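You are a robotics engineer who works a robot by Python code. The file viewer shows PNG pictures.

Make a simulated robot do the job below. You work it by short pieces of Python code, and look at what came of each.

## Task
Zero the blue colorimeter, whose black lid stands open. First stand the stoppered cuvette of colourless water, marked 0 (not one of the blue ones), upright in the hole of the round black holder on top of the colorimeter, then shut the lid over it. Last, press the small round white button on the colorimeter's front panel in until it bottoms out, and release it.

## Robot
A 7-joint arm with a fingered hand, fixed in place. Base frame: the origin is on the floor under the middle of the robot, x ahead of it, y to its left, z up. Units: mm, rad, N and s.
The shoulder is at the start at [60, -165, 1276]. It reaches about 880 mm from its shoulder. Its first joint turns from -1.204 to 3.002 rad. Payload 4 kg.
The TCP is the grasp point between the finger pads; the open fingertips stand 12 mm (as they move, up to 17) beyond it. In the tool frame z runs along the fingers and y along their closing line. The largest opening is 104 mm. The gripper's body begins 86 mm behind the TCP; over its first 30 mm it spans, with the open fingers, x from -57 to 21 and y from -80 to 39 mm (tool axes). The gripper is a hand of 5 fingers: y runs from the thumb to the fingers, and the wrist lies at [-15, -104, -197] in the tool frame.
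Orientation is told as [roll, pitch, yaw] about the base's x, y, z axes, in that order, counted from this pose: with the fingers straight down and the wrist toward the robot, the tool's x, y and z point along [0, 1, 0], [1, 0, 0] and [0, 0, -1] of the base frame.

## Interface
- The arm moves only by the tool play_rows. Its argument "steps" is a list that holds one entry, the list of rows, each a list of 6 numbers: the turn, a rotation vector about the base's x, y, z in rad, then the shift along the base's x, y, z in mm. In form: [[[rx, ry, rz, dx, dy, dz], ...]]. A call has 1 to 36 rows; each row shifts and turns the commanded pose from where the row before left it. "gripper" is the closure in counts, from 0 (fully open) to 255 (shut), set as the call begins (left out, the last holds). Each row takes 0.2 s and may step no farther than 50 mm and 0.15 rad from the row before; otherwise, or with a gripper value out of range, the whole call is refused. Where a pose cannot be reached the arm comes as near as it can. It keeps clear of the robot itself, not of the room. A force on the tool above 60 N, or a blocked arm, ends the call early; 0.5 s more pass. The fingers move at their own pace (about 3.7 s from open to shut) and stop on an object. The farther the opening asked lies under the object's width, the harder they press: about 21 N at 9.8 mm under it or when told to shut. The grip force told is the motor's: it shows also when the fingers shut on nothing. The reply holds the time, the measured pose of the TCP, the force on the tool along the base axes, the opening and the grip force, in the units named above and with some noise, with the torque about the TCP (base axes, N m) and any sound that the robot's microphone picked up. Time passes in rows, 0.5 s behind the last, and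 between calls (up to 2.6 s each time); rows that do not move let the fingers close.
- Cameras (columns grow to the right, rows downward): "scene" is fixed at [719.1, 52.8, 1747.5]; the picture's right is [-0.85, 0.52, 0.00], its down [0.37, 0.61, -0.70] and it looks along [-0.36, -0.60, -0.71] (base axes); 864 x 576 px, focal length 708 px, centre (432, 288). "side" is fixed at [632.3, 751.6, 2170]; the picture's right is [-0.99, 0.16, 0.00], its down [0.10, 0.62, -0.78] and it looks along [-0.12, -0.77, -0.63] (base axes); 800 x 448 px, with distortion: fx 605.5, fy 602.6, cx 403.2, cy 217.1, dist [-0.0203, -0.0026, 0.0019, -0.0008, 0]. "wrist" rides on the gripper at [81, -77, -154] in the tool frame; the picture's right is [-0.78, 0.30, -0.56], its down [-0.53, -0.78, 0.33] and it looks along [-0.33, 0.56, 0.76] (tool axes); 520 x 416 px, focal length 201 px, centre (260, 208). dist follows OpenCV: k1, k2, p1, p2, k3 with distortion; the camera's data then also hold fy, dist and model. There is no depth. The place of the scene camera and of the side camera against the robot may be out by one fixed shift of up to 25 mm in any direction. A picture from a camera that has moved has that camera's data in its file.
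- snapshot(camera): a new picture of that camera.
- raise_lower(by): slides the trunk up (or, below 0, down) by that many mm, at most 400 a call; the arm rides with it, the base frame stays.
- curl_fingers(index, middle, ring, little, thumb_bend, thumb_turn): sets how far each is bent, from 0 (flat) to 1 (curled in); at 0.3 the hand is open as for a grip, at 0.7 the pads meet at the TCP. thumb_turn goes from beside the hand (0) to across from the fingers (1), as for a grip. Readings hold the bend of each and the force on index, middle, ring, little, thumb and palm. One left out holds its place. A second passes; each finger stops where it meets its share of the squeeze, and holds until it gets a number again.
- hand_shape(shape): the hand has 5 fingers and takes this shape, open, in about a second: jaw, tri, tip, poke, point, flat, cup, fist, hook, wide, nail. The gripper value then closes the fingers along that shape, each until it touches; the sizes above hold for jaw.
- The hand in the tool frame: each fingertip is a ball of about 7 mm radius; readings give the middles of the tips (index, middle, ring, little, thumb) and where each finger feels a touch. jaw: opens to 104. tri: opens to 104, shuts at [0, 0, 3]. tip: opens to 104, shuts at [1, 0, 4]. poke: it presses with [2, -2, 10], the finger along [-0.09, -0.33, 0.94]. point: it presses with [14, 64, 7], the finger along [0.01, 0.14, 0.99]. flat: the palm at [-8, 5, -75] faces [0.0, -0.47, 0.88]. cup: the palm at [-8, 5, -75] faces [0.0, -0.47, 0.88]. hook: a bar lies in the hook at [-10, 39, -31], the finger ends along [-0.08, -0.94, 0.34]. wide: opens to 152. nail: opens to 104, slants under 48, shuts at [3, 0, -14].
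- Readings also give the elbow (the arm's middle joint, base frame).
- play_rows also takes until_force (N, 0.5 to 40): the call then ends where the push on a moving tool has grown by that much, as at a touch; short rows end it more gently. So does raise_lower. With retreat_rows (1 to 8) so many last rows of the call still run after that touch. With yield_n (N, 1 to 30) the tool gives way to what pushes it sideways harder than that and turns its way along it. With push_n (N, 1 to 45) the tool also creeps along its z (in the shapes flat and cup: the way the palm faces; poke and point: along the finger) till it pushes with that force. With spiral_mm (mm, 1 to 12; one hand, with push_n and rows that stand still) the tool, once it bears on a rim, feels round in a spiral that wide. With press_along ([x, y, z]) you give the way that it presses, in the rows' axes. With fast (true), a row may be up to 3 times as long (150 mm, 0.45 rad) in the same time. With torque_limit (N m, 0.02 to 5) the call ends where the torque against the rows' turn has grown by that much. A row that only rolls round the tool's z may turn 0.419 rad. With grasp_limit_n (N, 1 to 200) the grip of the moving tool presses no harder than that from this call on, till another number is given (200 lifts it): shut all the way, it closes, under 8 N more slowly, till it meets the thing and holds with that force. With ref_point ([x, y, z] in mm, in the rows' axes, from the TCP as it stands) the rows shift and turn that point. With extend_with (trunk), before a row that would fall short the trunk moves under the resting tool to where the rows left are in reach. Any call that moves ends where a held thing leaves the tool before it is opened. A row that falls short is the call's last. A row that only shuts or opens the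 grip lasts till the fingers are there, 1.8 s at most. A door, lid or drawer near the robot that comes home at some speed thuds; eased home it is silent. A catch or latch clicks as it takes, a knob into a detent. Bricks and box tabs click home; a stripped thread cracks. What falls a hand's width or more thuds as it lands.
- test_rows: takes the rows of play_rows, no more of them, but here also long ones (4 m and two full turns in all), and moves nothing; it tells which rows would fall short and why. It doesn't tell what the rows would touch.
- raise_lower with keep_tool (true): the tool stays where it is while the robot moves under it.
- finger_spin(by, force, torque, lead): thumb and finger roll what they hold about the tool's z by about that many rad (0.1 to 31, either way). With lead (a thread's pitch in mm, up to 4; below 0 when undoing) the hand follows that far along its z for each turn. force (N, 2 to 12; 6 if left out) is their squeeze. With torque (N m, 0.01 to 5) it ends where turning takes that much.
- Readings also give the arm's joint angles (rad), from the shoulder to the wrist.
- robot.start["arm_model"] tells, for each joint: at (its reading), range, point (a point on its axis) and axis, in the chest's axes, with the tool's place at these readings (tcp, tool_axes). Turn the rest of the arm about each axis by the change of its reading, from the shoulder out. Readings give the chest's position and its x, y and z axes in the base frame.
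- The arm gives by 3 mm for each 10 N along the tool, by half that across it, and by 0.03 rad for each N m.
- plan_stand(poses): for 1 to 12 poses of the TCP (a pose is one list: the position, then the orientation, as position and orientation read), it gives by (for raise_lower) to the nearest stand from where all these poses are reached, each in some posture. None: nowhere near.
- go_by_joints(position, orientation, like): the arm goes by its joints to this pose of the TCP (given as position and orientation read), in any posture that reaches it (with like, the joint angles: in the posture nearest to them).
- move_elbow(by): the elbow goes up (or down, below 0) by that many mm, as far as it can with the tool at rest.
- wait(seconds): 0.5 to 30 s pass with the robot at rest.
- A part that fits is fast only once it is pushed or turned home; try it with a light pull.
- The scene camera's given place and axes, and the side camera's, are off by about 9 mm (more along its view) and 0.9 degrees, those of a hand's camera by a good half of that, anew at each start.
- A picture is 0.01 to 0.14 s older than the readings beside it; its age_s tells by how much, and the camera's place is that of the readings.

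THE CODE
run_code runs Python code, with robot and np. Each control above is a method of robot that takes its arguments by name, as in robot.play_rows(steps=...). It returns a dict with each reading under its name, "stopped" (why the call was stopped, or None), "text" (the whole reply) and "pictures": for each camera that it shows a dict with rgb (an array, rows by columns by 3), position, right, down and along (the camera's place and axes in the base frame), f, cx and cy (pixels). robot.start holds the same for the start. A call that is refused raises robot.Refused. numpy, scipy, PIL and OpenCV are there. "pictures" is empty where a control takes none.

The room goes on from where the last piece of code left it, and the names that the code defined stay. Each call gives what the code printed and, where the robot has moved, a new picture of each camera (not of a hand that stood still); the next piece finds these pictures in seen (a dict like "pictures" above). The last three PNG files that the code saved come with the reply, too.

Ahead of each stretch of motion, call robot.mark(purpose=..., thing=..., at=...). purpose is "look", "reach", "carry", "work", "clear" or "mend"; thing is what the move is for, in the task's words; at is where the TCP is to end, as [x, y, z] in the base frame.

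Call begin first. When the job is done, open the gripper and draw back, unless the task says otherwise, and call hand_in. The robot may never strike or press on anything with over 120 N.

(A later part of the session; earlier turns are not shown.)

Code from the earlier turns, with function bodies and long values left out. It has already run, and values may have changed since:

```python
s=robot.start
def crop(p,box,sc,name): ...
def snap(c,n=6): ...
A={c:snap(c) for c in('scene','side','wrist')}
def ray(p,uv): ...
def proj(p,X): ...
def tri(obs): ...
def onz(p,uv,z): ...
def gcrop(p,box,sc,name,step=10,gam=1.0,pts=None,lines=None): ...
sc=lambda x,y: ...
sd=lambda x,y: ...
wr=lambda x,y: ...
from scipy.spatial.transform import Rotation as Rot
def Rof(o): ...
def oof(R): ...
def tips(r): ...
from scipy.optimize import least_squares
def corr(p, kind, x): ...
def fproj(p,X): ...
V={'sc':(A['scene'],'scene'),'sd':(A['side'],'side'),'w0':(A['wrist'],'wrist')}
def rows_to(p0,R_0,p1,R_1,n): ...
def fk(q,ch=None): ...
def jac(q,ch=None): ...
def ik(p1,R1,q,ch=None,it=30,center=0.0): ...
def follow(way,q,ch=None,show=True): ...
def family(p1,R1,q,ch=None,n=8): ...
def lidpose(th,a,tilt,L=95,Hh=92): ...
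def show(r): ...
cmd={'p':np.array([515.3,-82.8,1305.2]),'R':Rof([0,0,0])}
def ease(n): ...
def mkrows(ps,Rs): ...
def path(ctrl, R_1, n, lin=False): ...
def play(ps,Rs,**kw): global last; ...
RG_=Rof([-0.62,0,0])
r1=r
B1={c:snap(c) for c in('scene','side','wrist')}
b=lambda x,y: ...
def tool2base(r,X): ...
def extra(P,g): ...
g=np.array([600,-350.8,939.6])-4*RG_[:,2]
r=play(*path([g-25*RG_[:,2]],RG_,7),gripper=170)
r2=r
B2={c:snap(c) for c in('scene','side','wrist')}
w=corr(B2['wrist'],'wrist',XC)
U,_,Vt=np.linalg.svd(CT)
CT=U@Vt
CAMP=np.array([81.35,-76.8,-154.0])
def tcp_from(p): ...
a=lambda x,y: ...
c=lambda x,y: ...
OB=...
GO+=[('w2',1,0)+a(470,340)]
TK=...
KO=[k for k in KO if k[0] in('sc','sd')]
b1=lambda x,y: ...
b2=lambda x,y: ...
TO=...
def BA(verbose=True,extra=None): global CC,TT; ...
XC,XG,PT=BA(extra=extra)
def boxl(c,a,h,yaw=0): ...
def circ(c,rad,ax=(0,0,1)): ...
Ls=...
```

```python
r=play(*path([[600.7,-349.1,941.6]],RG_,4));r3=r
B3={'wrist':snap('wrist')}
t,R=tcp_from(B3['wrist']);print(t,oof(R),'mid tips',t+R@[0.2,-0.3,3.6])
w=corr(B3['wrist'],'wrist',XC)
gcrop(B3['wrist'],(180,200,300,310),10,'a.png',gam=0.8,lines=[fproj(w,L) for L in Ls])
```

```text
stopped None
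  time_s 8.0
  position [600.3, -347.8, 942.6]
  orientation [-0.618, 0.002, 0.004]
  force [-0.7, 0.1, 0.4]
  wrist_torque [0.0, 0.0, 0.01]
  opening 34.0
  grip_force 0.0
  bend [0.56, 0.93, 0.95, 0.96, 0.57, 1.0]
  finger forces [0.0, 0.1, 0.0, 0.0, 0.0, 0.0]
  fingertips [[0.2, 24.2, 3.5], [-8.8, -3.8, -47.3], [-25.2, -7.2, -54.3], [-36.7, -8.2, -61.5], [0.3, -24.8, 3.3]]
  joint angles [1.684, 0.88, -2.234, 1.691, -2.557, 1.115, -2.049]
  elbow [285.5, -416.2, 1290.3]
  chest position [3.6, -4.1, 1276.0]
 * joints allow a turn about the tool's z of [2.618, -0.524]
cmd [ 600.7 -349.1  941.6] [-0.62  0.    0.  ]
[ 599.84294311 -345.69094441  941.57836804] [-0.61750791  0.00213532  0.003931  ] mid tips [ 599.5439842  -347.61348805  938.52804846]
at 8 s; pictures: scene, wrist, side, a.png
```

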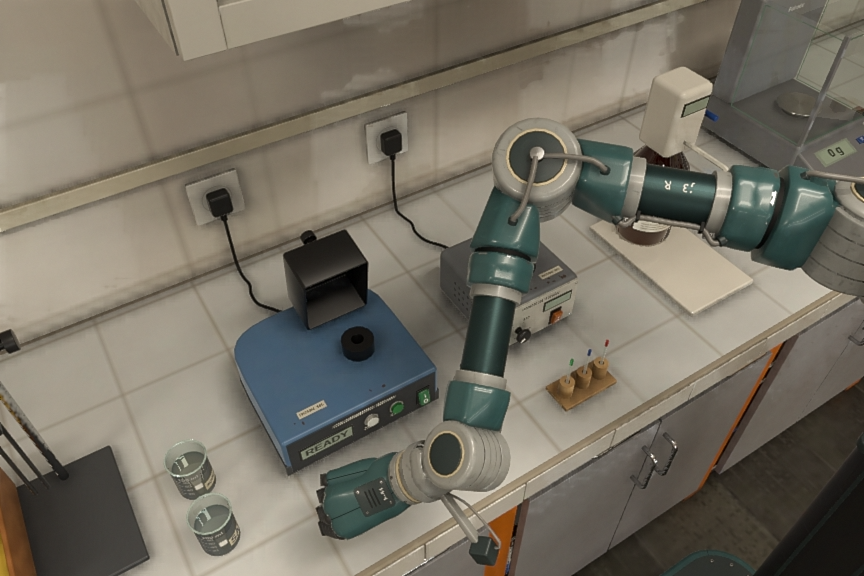

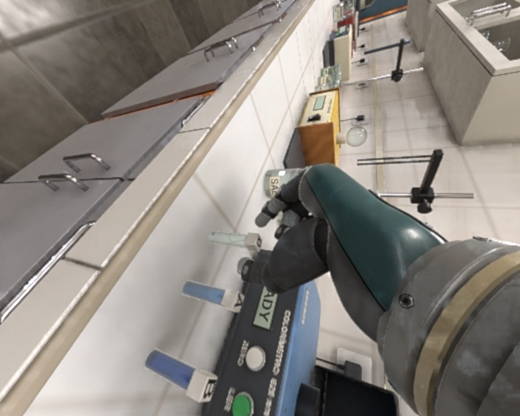

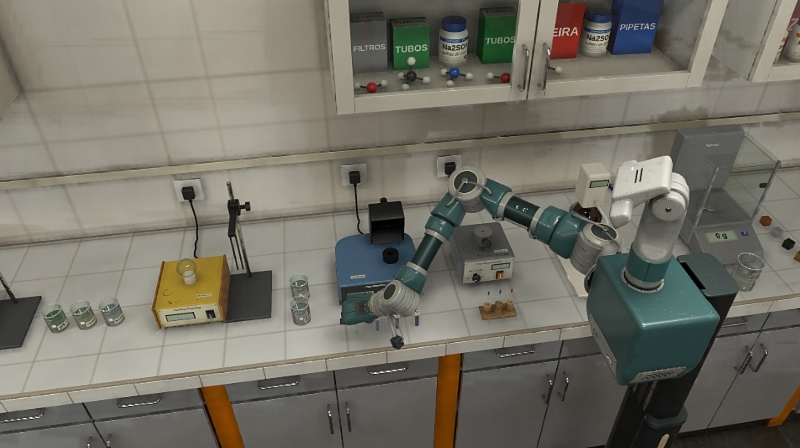

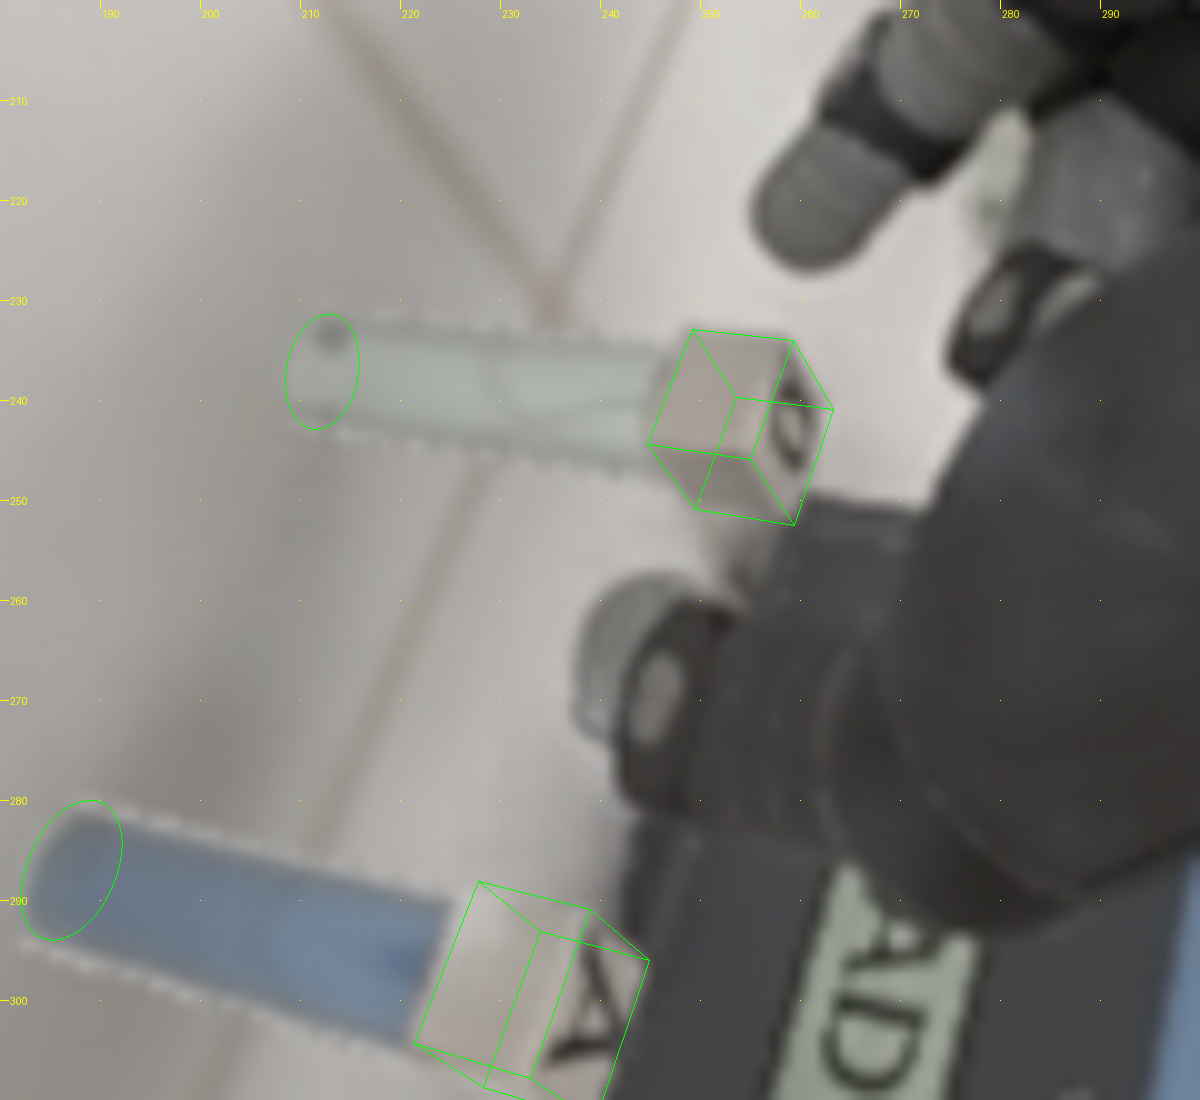

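```python
tg=cmd['p']+[0,-1.2,-0.8]
r=play([tg]*5,[RG_]*5,gripper=255,grasp_limit_n=8);r4=r
B4={'wrist':snap('wrist')}
t,R=tcp_from(B4['wrist']);print(t,oof(R))
w=corr(B4['wrist'],'wrist',XC)
gcrop(B4['wrist'],(180,200,300,310),10,'a.png',gam=0.8,lines=[fproj(w,L) for L in Ls])
print(r['text'])
```

```text
stopped None
  time_s 9.5
  position [600.6, -348.6, 942.2]
  orientation [-0.618, 0.002, 0.004]
  force [-0.8, 0.2, 0.5]
  wrist_torque [0.01, 0.0, 0.01]
  opening 11.3
  grip_force 7.7
  bend [0.68, 0.94, 0.96, 0.97, 0.65, 1.0]
  finger forces [6.1, 0.0, 0.0, 0.0, 6.2, 0.1]
  fingertips [[1.0, 10.2, 3.9], [-8.6, -3.8, -48.5], [-24.8, -6.8, -56.6], [-35.8, -8.3, -62.8], [0.1, -13.8, 2.8]]
  joint angles [1.682, 0.88, -2.234, 1.686, -2.56, 1.112, -2.051]
  elbow [288.8, -416.2, 1288.6]
  chest position [3.7, -4.2, 1276.0]
 * mean force [0.02, -0.09, -0.16]
 * touch [[0.9, 4.8, 4.2], None, None, None, [-0.2, -8.1, 3.0]]
 * joints allow a turn about the tool's z of [2.618, -0.524]
cmd [ 600.7 -350.3  940.8] [-0.62  0.    0.  ]
[ 599.7121923  -348.11269879  939.99396892] [-0.61643242  0.00235996  0.00385131]
time_s: 9.5
position: [600.6, -348.6, 942.2]
orientation: [-0.618, 0.002, 0.004]
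force: [-0.8, 0.2, 0.5]
mean force: [0.02, -0.09, -0.16]
wrist_torque: [0.01, 0.0, 0.01]
opening: 11.3
grip_force: 7.7
shape: tip
bend: [0.68, 0.94, 0.96, 0.97, 0.65, 1.0]
finger forces: [6.1, 0.0, 0.0, 0.0, 6.2, 0.1]
fingertips: [[1.0, 10.2, 3.9], [-8.6, -3.8, -48.5], [-24.8, -6.8, -56.6], [-35.8, -8.3, -62.8], [0.1, -13.8, 2.8]]
touch: [[0.9, 4.8, 4.2], -, -, -, [-0.2, -8.1, 3.0]]
joint angles: [1.682, 0.88, -2.234, 1.686, -2.56, 1.112, -2.051]
elbow: [288.8, -416.2, 1288.6]
joints allow a turn about the tool's z of: [2.618, -0.524]
trunk travel left (down, up): [-771.0, 139.0]
chest position: [3.7, -4.2, 1276.0]
chest axes: [[1.0, 0.0, -0.0027], [0.0, 1.0, 0.0032], [0.0027, -0.0032, 1.0]]
at 10 s; pictures: scene, wrist, side, a.png
```

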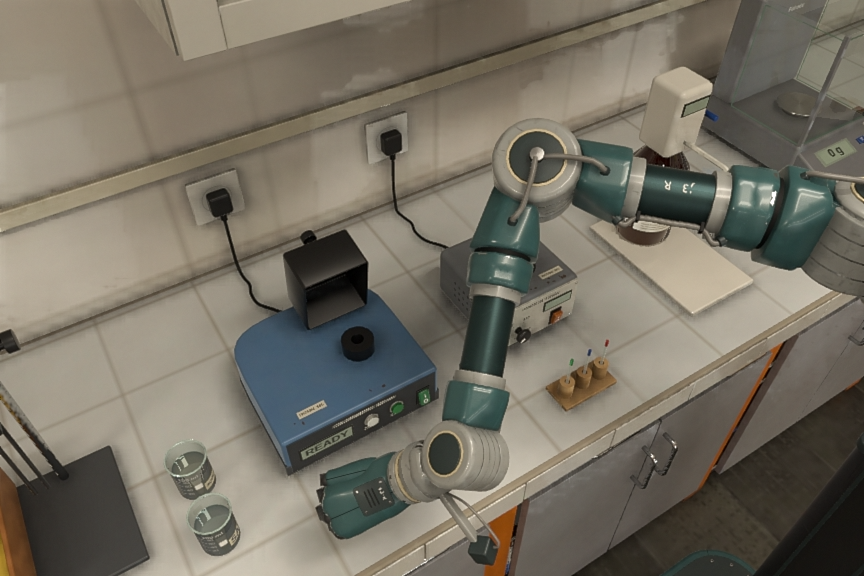

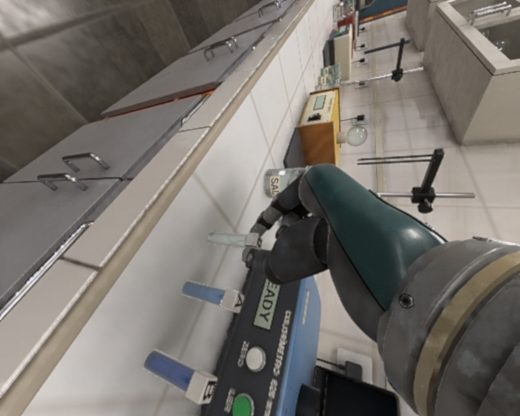

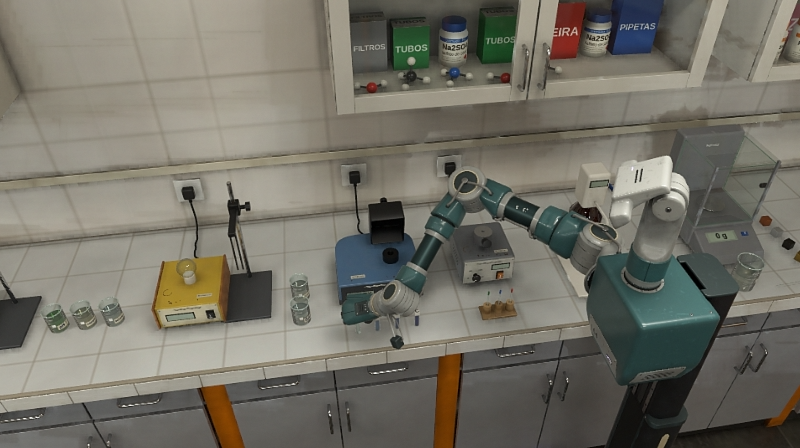

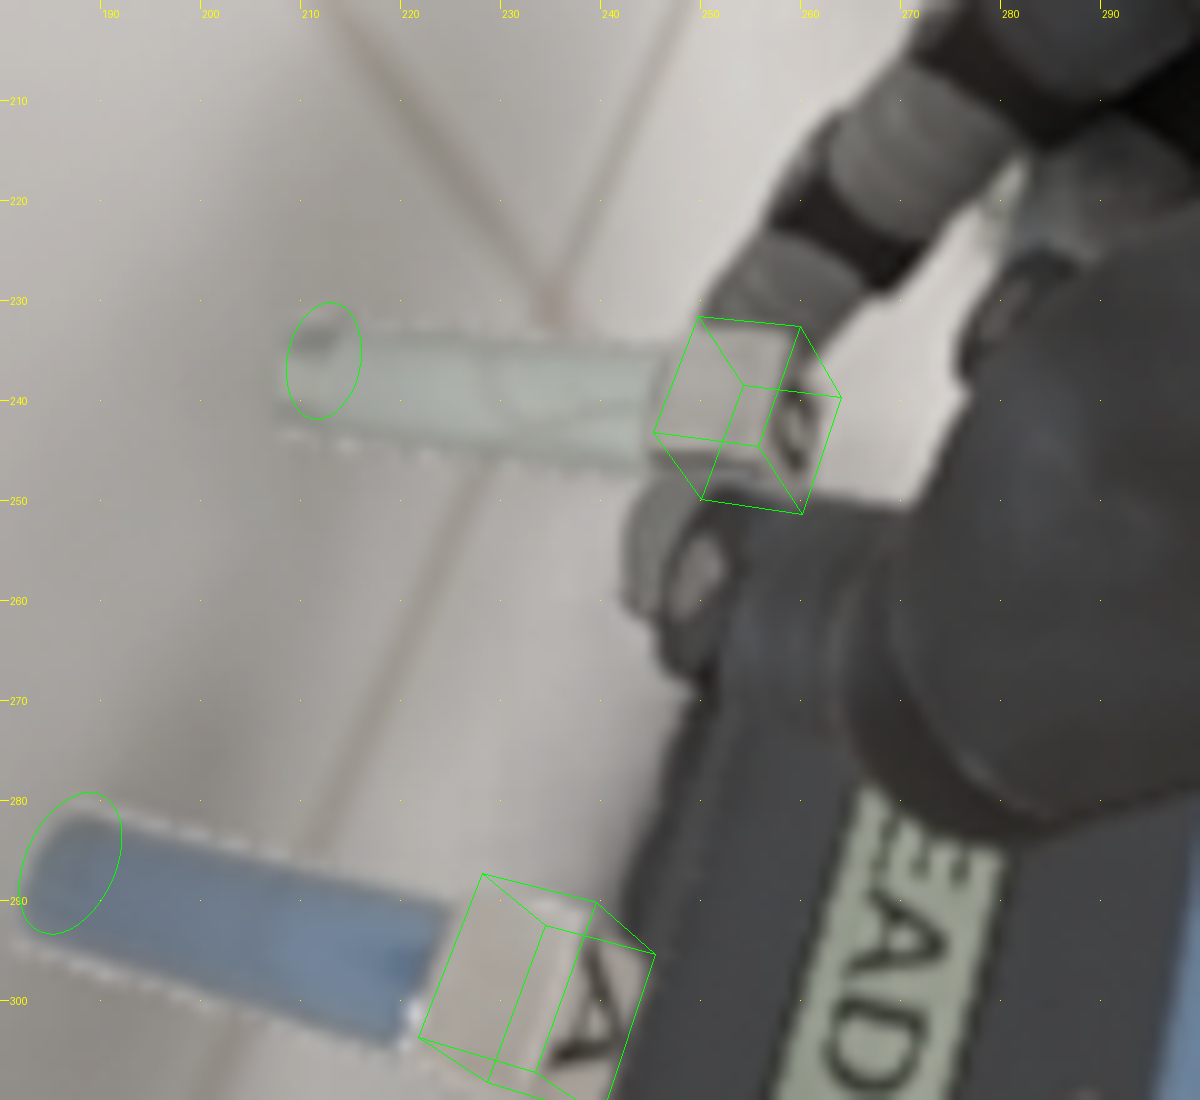

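```python
ps,Rs=path([[600.7,-350.3,1085],[565,-400,1095],[482.5,-540,1064]],RG_,17)
print(ps.round())
print(robot.test_rows(steps=[mkrows(ps,Rs)])['text'])
robot.mark(purpose='carry',thing='cuvette marked 0 to the hole of the round black holder',at=[482,-539,1028])
r=play(ps,Rs);r5=r
B5={c:snap(c) for c in('scene','side','wrist')}
t,R=tcp_from(B5['wrist']);print(t,oof(R))
w=corr(B5['wrist'],'wrist',XC)
HL=[circ(PT['hole'],8.5),circ(PT['hole'],22.5),circ(PT['hole']-[0,0,22],22.5)]
gcrop(B5['wrist'],(160,190,280,290),10,'a.png',gam=0.55)
gcrop(B5['scene'],(320,290,400,370),12,'b.png',gam=0.55)
gcrop(B5['side'],(365,220,420,275),16,'c.png',gam=0.55)
```

```text
[[ 601. -350.  944.]
 [ 601. -350.  952.]
 [ 600. -351.  965.]
 [ 599. -352.  983.]
 [ 597. -355. 1004.]
 [ 593. -361. 1028.]
 [ 585. -373. 1051.]
 [ 572. -393. 1068.]
 [ 557. -417. 1076.]
 [ 542. -441. 1078.]
 [ 528. -465. 1077.]
 [ 515. -486. 1074.]
 [ 503. -505. 1071.]
 [ 495. -520. 1068.]
 [ 488. -531. 1066.]
 [ 484. -538. 1065.]
 [ 482. -540. 1064.]]
every row is in reach
fingertips at the last pose, as now bent (base frame): [[492.0, -540.0, 1062.0], [478.0, -517.0, 1111.0], [475.0, -525.0, 1126.0], [474.0, -531.0, 1138.0], [468.0, -540.0, 1063.0]]
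stopped None
  time_s 13.5
  position [481.0, -539.0, 1064.2]
  orientation [-0.622, 0.002, 0.005]
  force [1.0, -0.6, -1.4]
  wrist_torque [0.0, 0.0, -0.01]
  opening 8.8
  grip_force 7.9
  bend [0.66, 1.0, 1.0, 1.0, 0.66, 1.0]
  finger forces [7.0, 0.0, 0.1, 0.0, 7.1, 0.0]
  fingertips [[1.0, 10.2, 3.9], [-9.6, -1.5, -58.2], [-25.4, -5.3, -64.6], [-37.6, -5.3, -70.9], [-0.4, -13.4, 2.4]]
  joint angles [1.986, 1.616, -2.089, 1.904, -2.419, 1.047, -2.806]
  elbow [66.2, -507.9, 1267.6]
  chest position [3.1, -5.1, 1275.6]
 * touch [[1.5, 5.9, 4.5], None, None, None, [0.2, -8.3, 3.6]]
 * joints allow a turn about the tool's z of [5.934, 0.0]
cmd [ 482.5 -540.  1064. ] [-0.62  0.    0.  ]
[ 481.46845909 -538.68240643 1062.68430016] [-0.61889664  0.00226688  0.00415601]
at 14 s; pictures: scene, wrist, side, a.png, b.png, c.png
```

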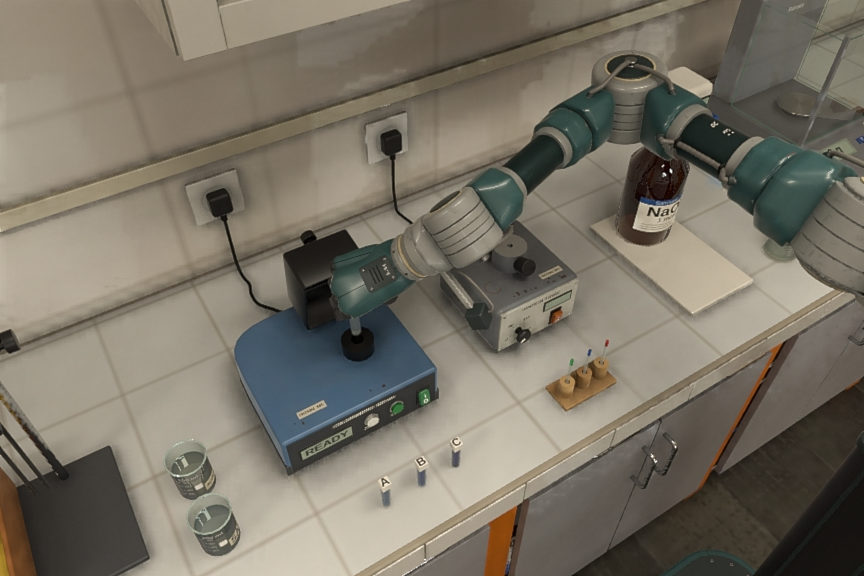

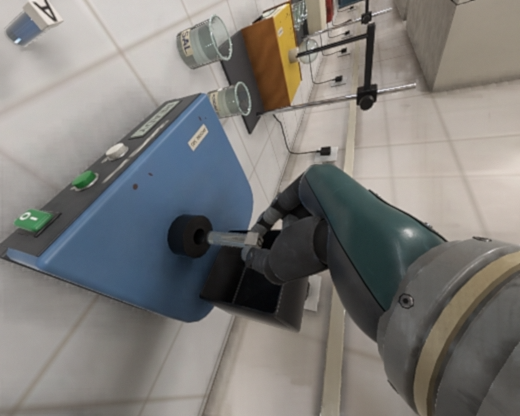

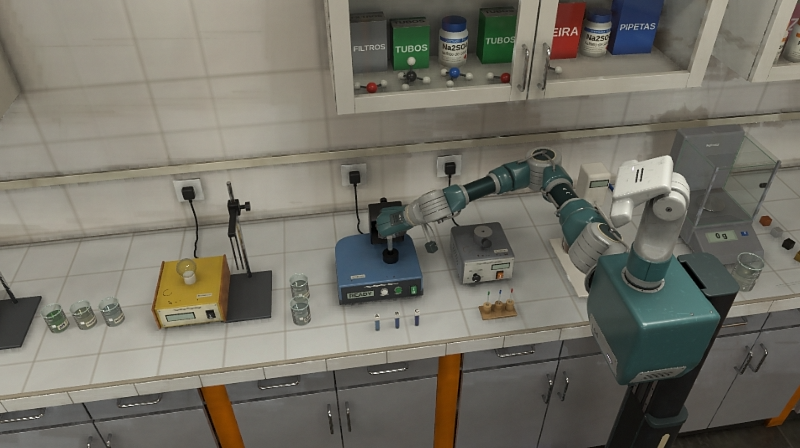

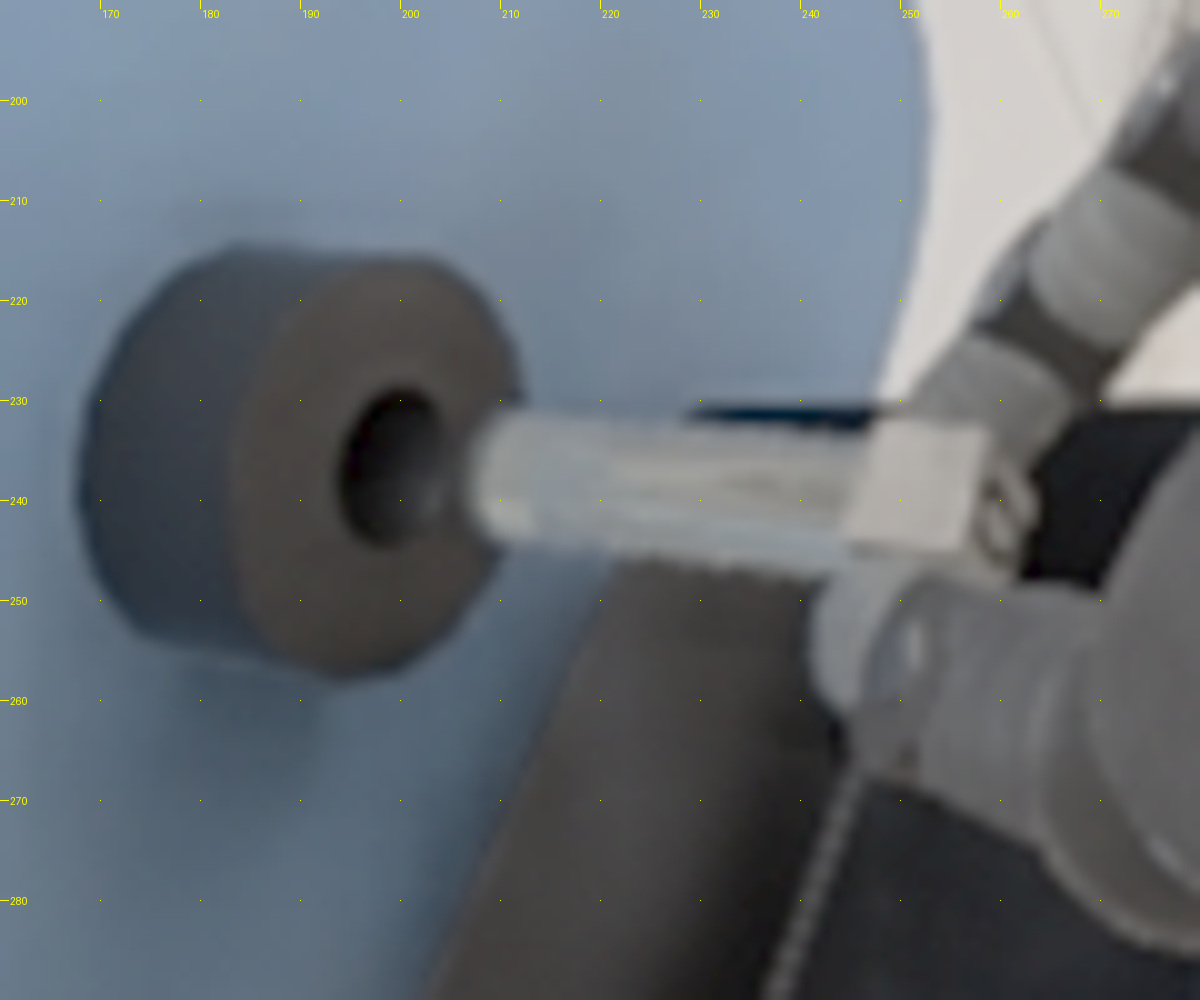

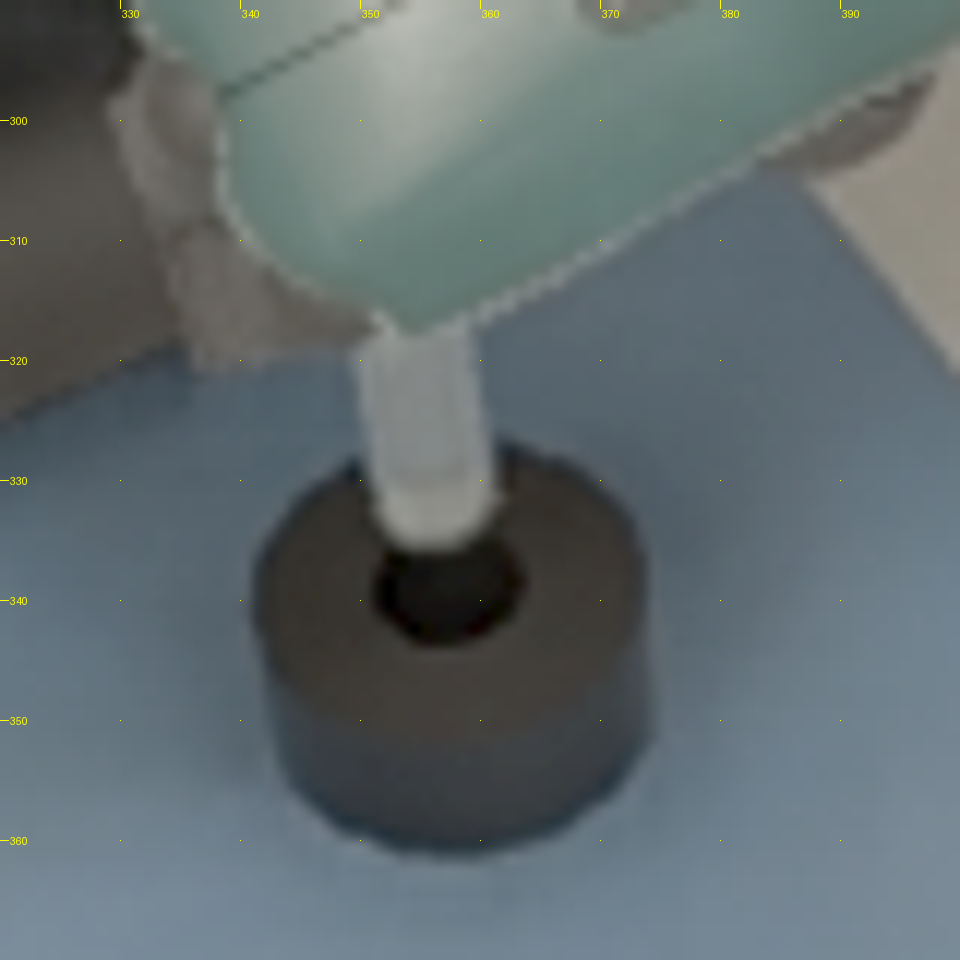

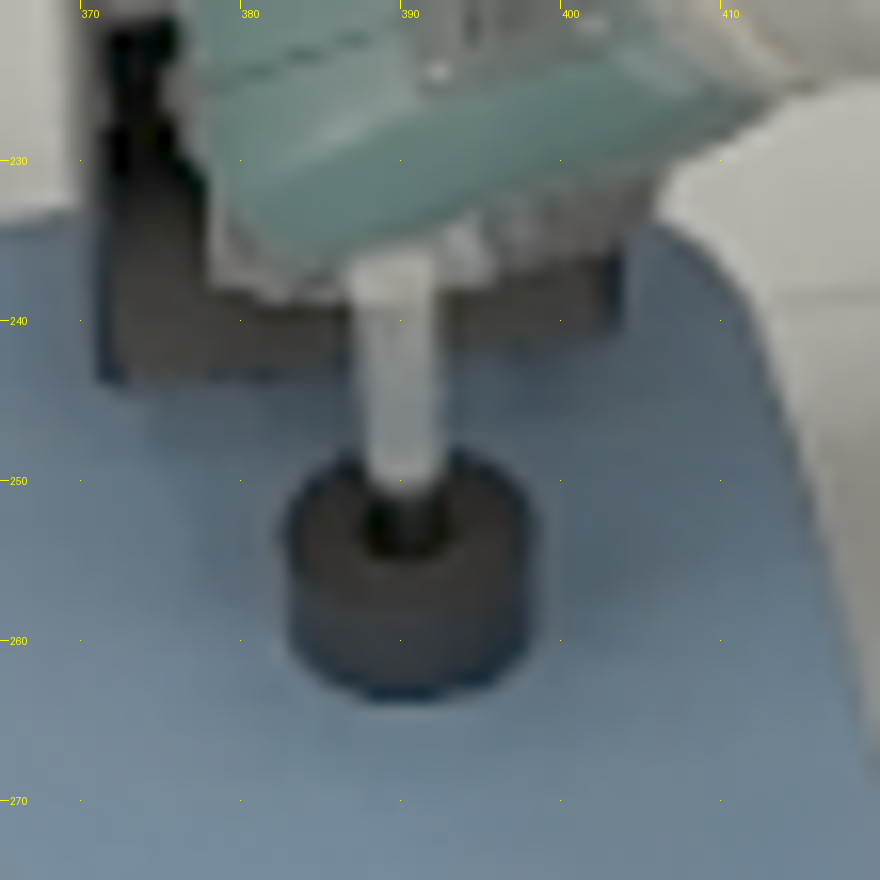

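```python
w=corr(B5['wrist'],'wrist',XC)
hole=tri([(w,(199.1,236.7)),(CC['sc'],(357.3,338.9)),(CC['sd'],(390.5,253.1))])
foot=tri([(w,(210.9,237.6)),(CC['sc'],(356.4,332.0)),(CC['sd'],(390.4,249.1))])
print(hole,foot,foot[0]-hole[0])
hole2=tri([(w,(199.1,236.7)),(CC['sc'],(357.3,338.9))])
foot2=tri([(w,(210.9,237.6)),(CC['sc'],(356.4,332.0))])
print(hole2,foot2,foot2[0]-hole2[0])
print('stopper mid',t+R@[0.5,-1.4,3.8])
# top of stopper along wrist ray, 57.5 from the foot
o,d=ray(w,(260.2,241.7))
for dep in np.arange(180,200,2.):
    X=o+d*dep;print(dep,X.round(1),np.linalg.norm(X-foot2[0]).round(1))
gcrop(B5['wrist'],(190,220,330,350),8,'a.png',gam=0.5)
gcrop(B5['wrist'],(0,90,200,270),6,'b.png',gam=0.7)
gcrop(B5['scene'],(345,250,405,305),12,'c.png',gam=0.7)
```

```text
(array([ 480.28453906, -543.61586725,  990.30604611]), [0.5, 0.4, 0.7]) (array([ 480.68039793, -542.66449224, 1006.98190435]), [0.2, 0.3, 0.5]) [ 0.39585887  0.951375   16.67585823]
(array([ 479.94605713, -543.31311454,  990.30094658]), [0.2, 0.2]) (array([ 480.45742508, -542.43287939, 1006.94228097]), [0.0, 0.0]) [ 0.51136794  0.88023515 16.64133439]
stopper mid [ 480.06827034 -540.48550153 1059.30224168]
180.0 [ 475.9 -528.7 1072.5] 67.1
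182.0 [ 476.8 -530.3 1071.6] 65.9
184.0 [ 477.6 -531.9 1070.8] 64.8
186.0 [ 478.4 -533.6 1070. ] 63.7
188.0 [ 479.3 -535.2 1069.1] 62.6
190.0 [ 480.1 -536.8 1068.3] 61.6
192.0 [ 480.9 -538.4 1067.5] 60.7
194.0 [ 481.8 -540.  1066.6] 59.8
196.0 [ 482.6 -541.6 1065.8] 58.9
198.0 [ 483.5 -543.2 1065. ] 58.1
at 14 s; pictures: a.png, b.png, c.png
```

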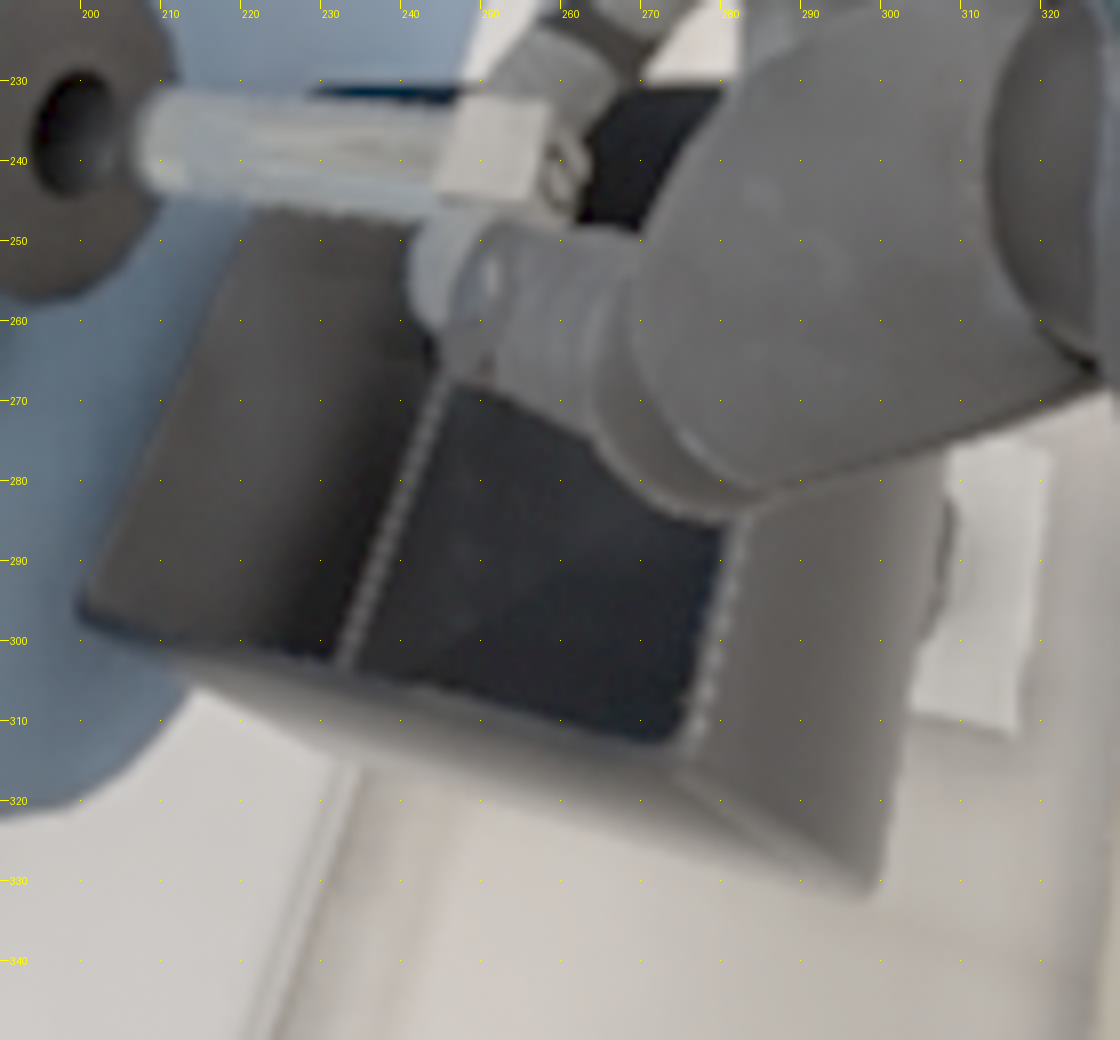

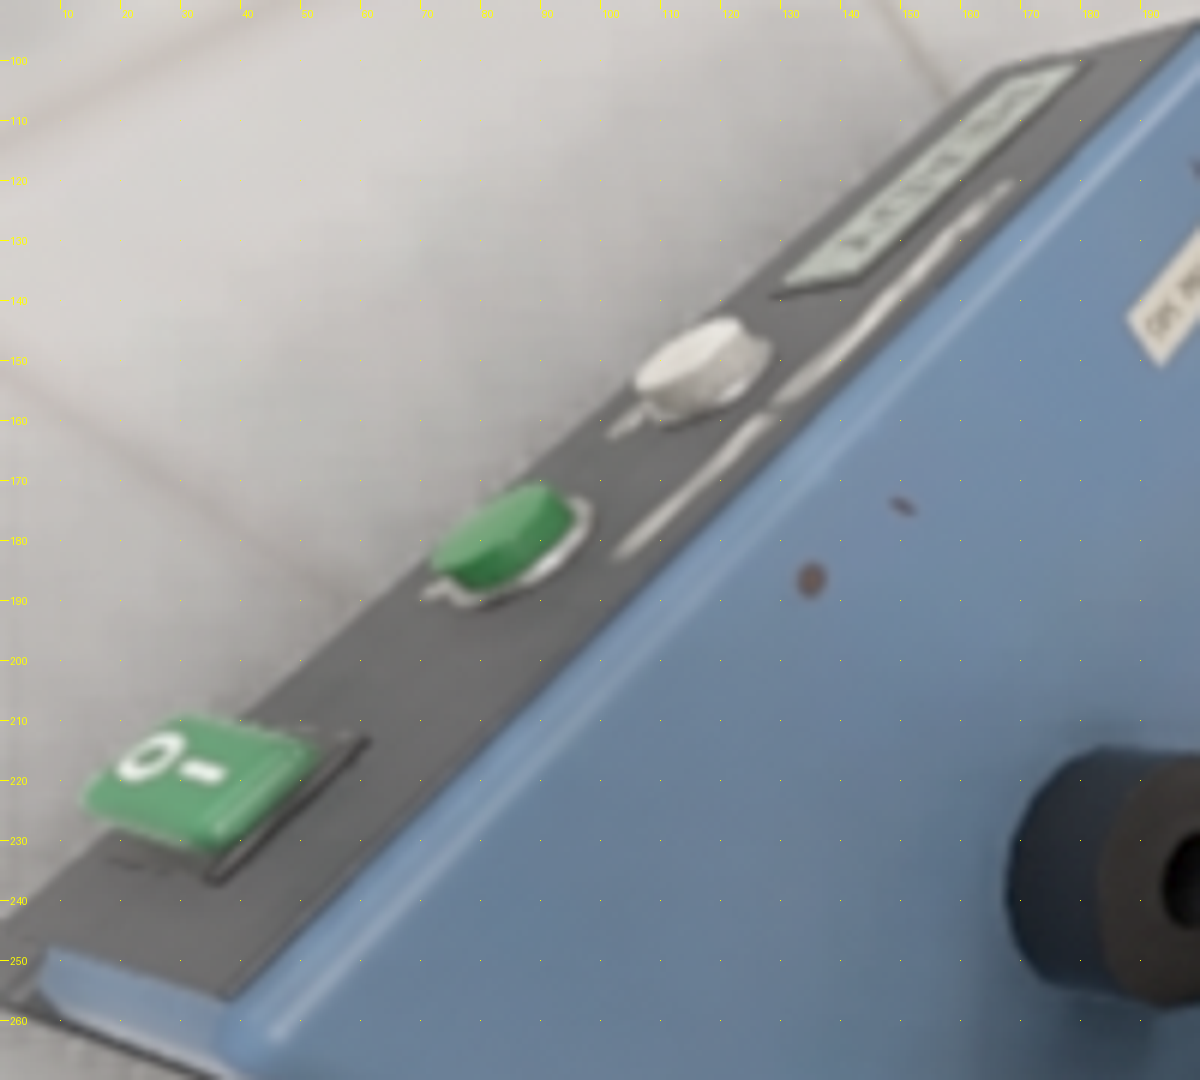

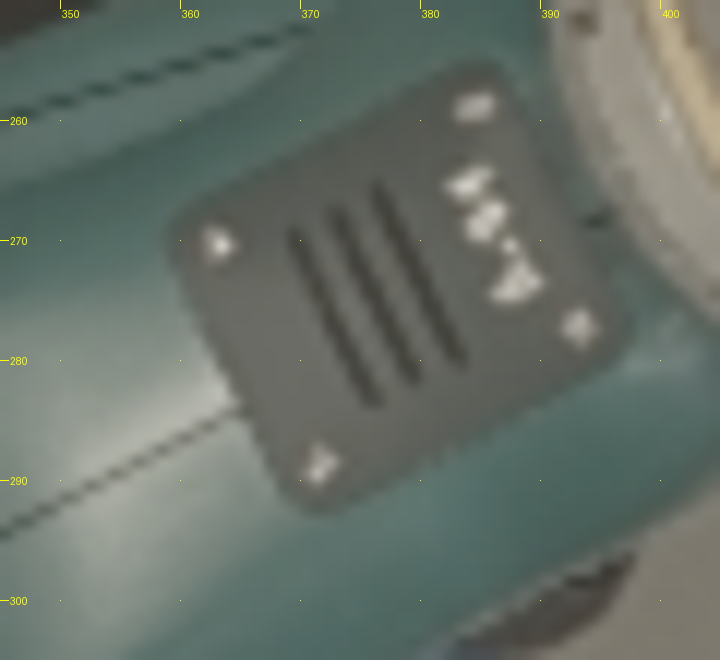

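```python
pb=cmd['p'].copy()
dz=np.cumsum([3,5,5,5,5,4,4,3,2,1.5,1.5,1.5,1.5])
ps=[pb+[-0.45*min(1,d/8),-0.8*min(1,d/8),-d] for d in dz]
r=play(ps,[RG_]*len(ps),until_force=2.5);r6=r
B6={c:snap(c) for c in('scene','side','wrist')}
t,R=tcp_from(B6['wrist']);print(t,oof(R))
gcrop(B6['wrist'],(170,190,290,290),10,'a.png',gam=0.55)
gcrop(B6['scene'],(320,290,400,370),10,'b.png',gam=0.55)
gcrop(B6['side'],(365,220,420,275),14,'c.png',gam=0.55)
```

```text
stopped stopped in row 13: the force on the tool changed by as much as was asked; the commanded pose now lies on the row's line, as far along as the tool got
  time_s 16.7
  position [480.4, -538.9, 1025.4]
  orientation [-0.616, 0.003, 0.004]
  force [-0.1, 0.1, 1.0]
  wrist_torque [-0.03, 0.01, 0.01]
  opening 8.8
  grip_force 7.9
  bend [0.66, 1.0, 1.0, 1.0, 0.66, 1.0]
  finger forces [7.2, 0.0, 0.1, 0.0, 7.2, 0.0]
  fingertips [[1.0, 10.2, 3.9], [-9.6, -1.5, -58.2], [-25.4, -5.3, -64.6], [-37.6, -5.3, -70.9], [-0.4, -13.4, 2.4]]
  joint angles [1.908, 1.597, -2.135, 1.885, -2.503, 0.969, -2.698]
  elbow [69.5, -502.0, 1268.0]
  chest position [2.9, -5.0, 1275.6]
 * touch [[1.2, 6.6, 3.8], None, None, None, [-0.2, -8.2, 3.2]]
 * joints allow a turn about the tool's z of [5.76, -0.175]
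 * stopped in row 13 the force on the tool changed by as much as was asked; the commanded pose now lies on the row's line, as far along as the tool got
cmd [ 480.4 -538.9 1025.4] [-0.616  0.003  0.004]
[ 481.83941418 -538.31153445 1026.31496293] [-0.61718642  0.00100616  0.00591627]
at 17 s; pictures: scene, wrist, side, a.png, b.png, c.png
```

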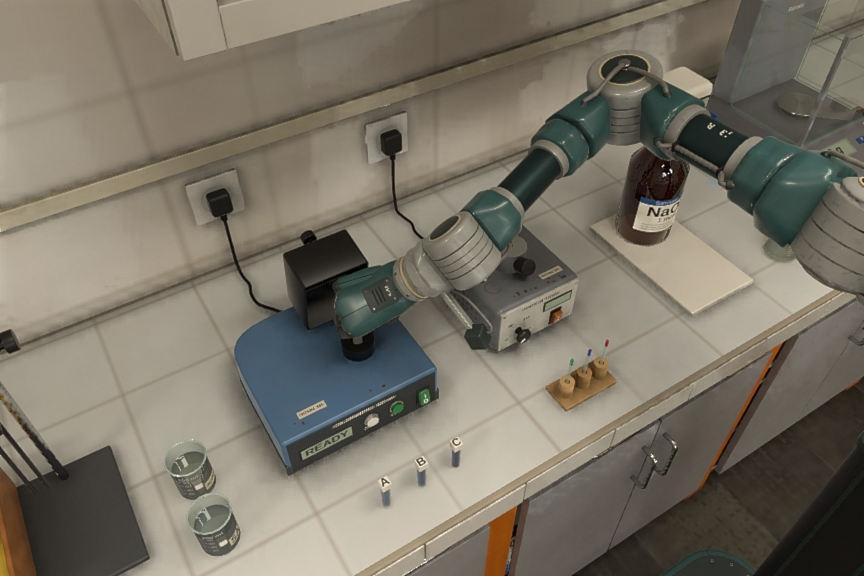

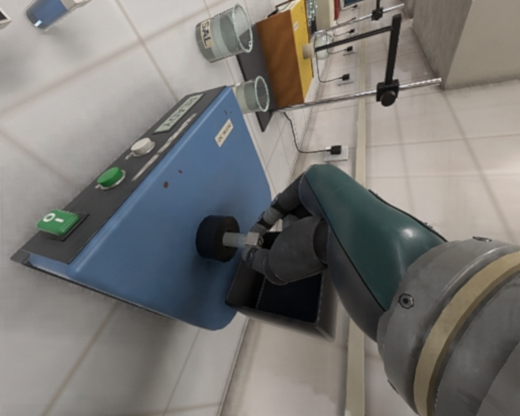

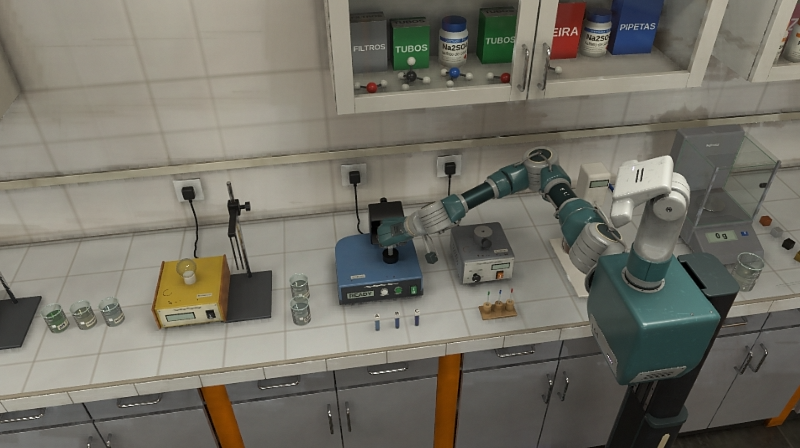

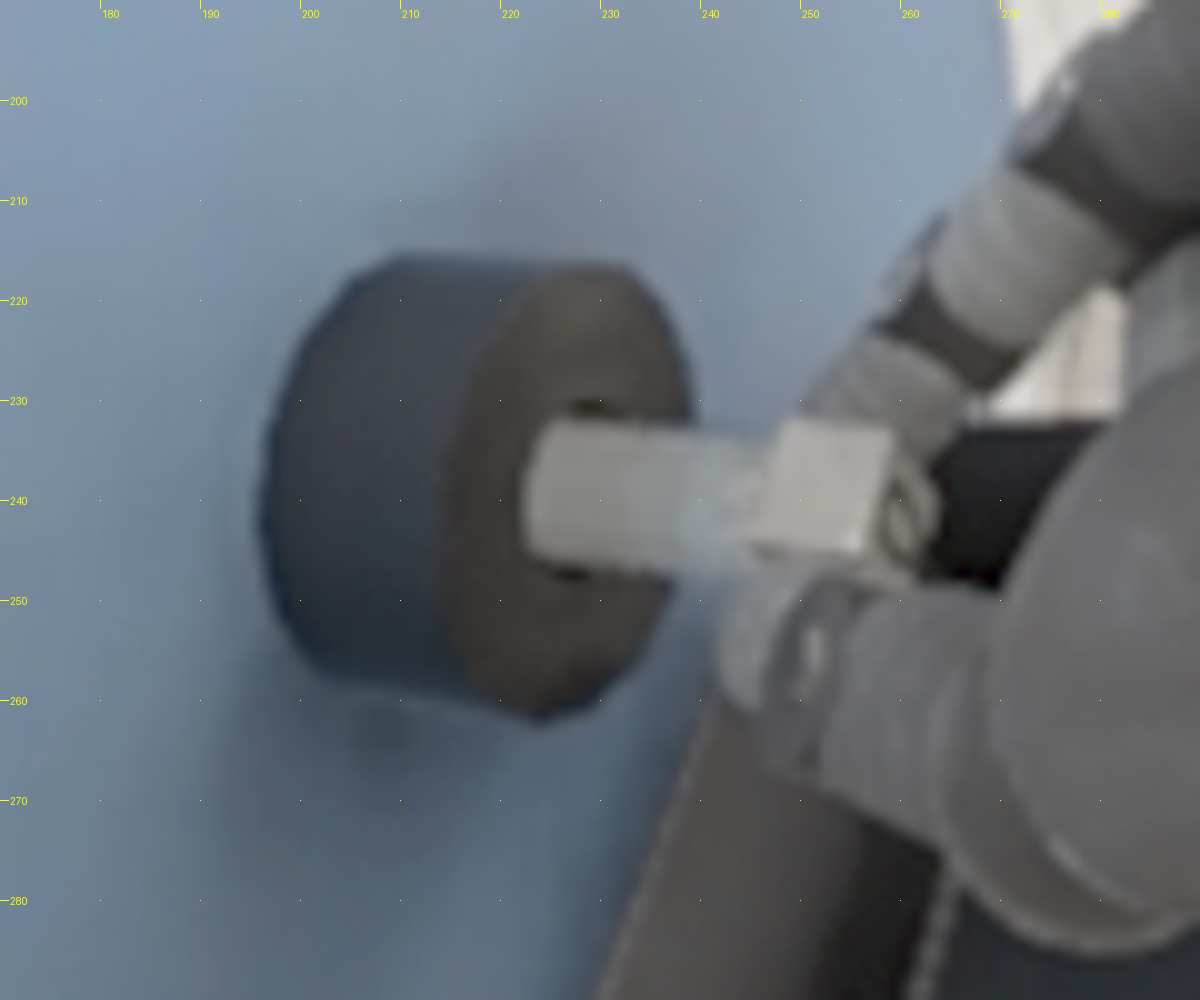

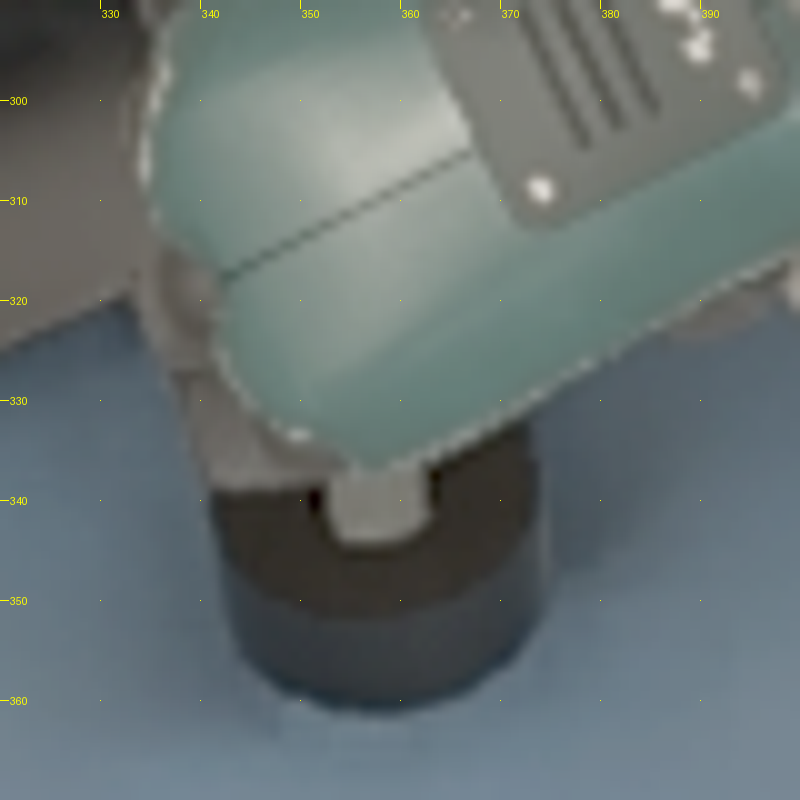

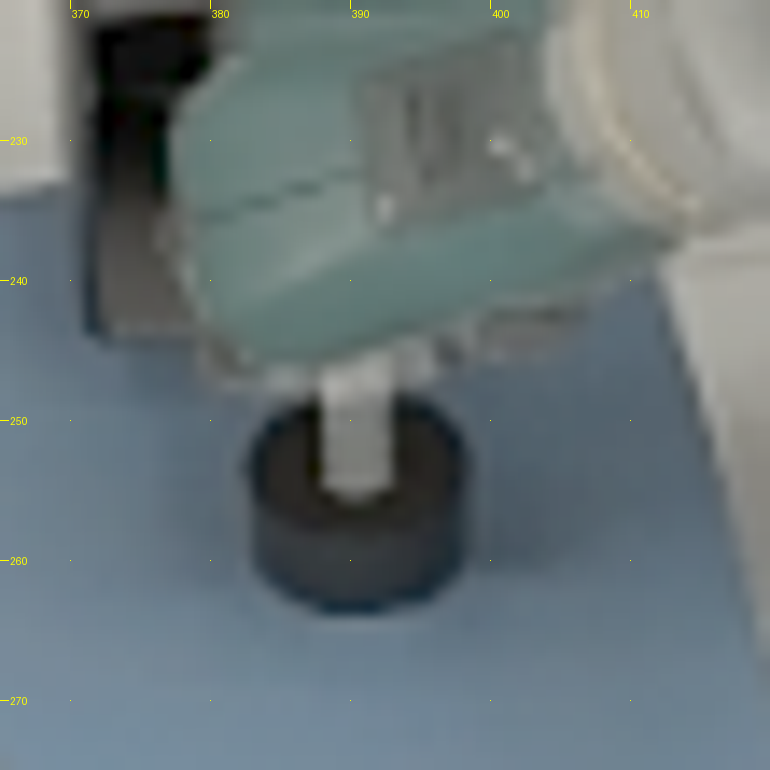

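```python
import inspect
V['w5']=(B5['wrist'],'wrist')
a=lambda x,y:(190+x/8,220+y/8)
b=lambda x,y:(x/6,90+y/6)
c=lambda x,y:(345+x/12,250+y/12)
OB=[o for o in OB if not(o[1]=='hole' and o[0] in('w1','w0'))]
OB+=[('w5','hole',(199.1,236.7),0.4),('w5','hingeR',a(76,612),1),('w5','lidFR',a(878,899),0.8),('w5','white',b(688,355),0.8),('w5','green',b(490,526),0.8)]
TO+=[('sc','w5',0,c(475,107)),('sc','w5',1,c(579,328)),('sc','w5',2,c(320,465)),('sc','w5',3,c(218,244))]
OB=[o for o in OB if not(o[1]=='0bot' and o[0]=='sc')]
XC,XG,PT=BA(extra=extra)
gcrop(A['scene'],(275,220,375,335),10,'a.png',gam=0.5)
gcrop(A['wrist'],(320,330,400,405),12,'b.png',gam=0.5)
gcrop(B1['side'],(360,190,415,250),14,'c.png',gam=0.5)
```

```text
('sc', 'lidFR') [ 1.  -3.2]
('w0', 'lidFR') [2.3 2. ]
('w1', 'lidFL') [2.8 0.7]
('w5', 'lidFR') [-24.8 -17.2]
('w1', 0, 0) [-2.   0.2]
('w0', 'TK', (265, 193.5)) [ 0.9 -0.3]
('w0', 'TK', (277, 201.5)) [ 0.5 -0.3]
('w0', 'TK', (290, 207.8)) [ 0.7 -0.1]
('w0', 'TK', (231, 309)) [ 0.5 -0.8]
('w1', 'TK', (263.9, 214.4)) [-0.2  0.2]
('w2', 'TK', (261.3, 220.8)) [-0.   0.5]
cost 123.37229169266467 181
[[-0.009  0.007  0.008]
 [ 1.067 -0.697 -7.858]
 [ 0.005 -0.004  0.001]
 [-1.963 -0.059  0.963]
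 [-0.006  0.     0.005]
 [ 3.76   2.439 -3.645]
 [ 8.787  5.734 12.623]]
grid [ 465.353 -387.361  885.614    0.002  166.088  163.84 ] [1.14 1.8  1.62 0.   0.56 0.85]
[[ 0.111  0.231 -0.069  0.    -0.     0.001]
 [-0.629  0.336 -0.143  0.     0.    -0.001]
 [-0.073 -0.206  0.334 -0.001  0.    -0.001]
 [ 0.389 -0.205 -0.13   0.001 -0.001  0.   ]]
0bot [ 600.1 -350.8  886.4] [1.  1.4 1.6]
0top [ 600.  -350.9  943.1] [0.9 1.4 1. ]
Atop [ 545.5 -350.5  943.1] [0.9 1.4 1. ]
BFL [ 640.2 -451.9  894.9] [1.3 2.4 2.2]
BFR [ 398.9 -451.2  897.6] [2.2 4.5 6.3]
Btop [ 490.  -350.8  943.1] [0.9 1.4 1. ]
Cbot [ 434.8 -350.9  885.8] [1.1 1.5 2.3]
Ctop [ 434.8 -351.   943.1] [1.1 1.4 1. ]
TFL [ 634.8 -457.6  963.6] [1.3 4.3 5.7]
TFR [ 404.  -451.2  972.4] [2.4 4.6 6.3]
green [ 471.6 -442.8  935. ] [0.9 1.4 1.1]
hingeL [ 527.4 -605.4  978.7] [1.2 2.4 1.5]
hingeR [ 431.4 -604.8  978.7] [1.2 2.2 1.5]
hole [ 479.7 -541.3  992.1] [1.  1.6 1.3]
knob [ 480. -677. 1085.] [1.9 6.  4.9]
lidBL [ 528.2 -650.  1094.7] [1.9 5.3 4.4]
lidBR [ 431.8 -651.  1094.7] [2.  5.4 4.4]
lidFL [ 528.2 -580.6 1087.4] [1.4 3.4 2.8]
lidFR [ 430.2 -586.  1087.7] [1.9 3.9 2.9]
white [ 511.1 -443.   935.2] [0.9 1.5 1.1]
at 17 s; pictures: a.png, b.png, c.png
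```

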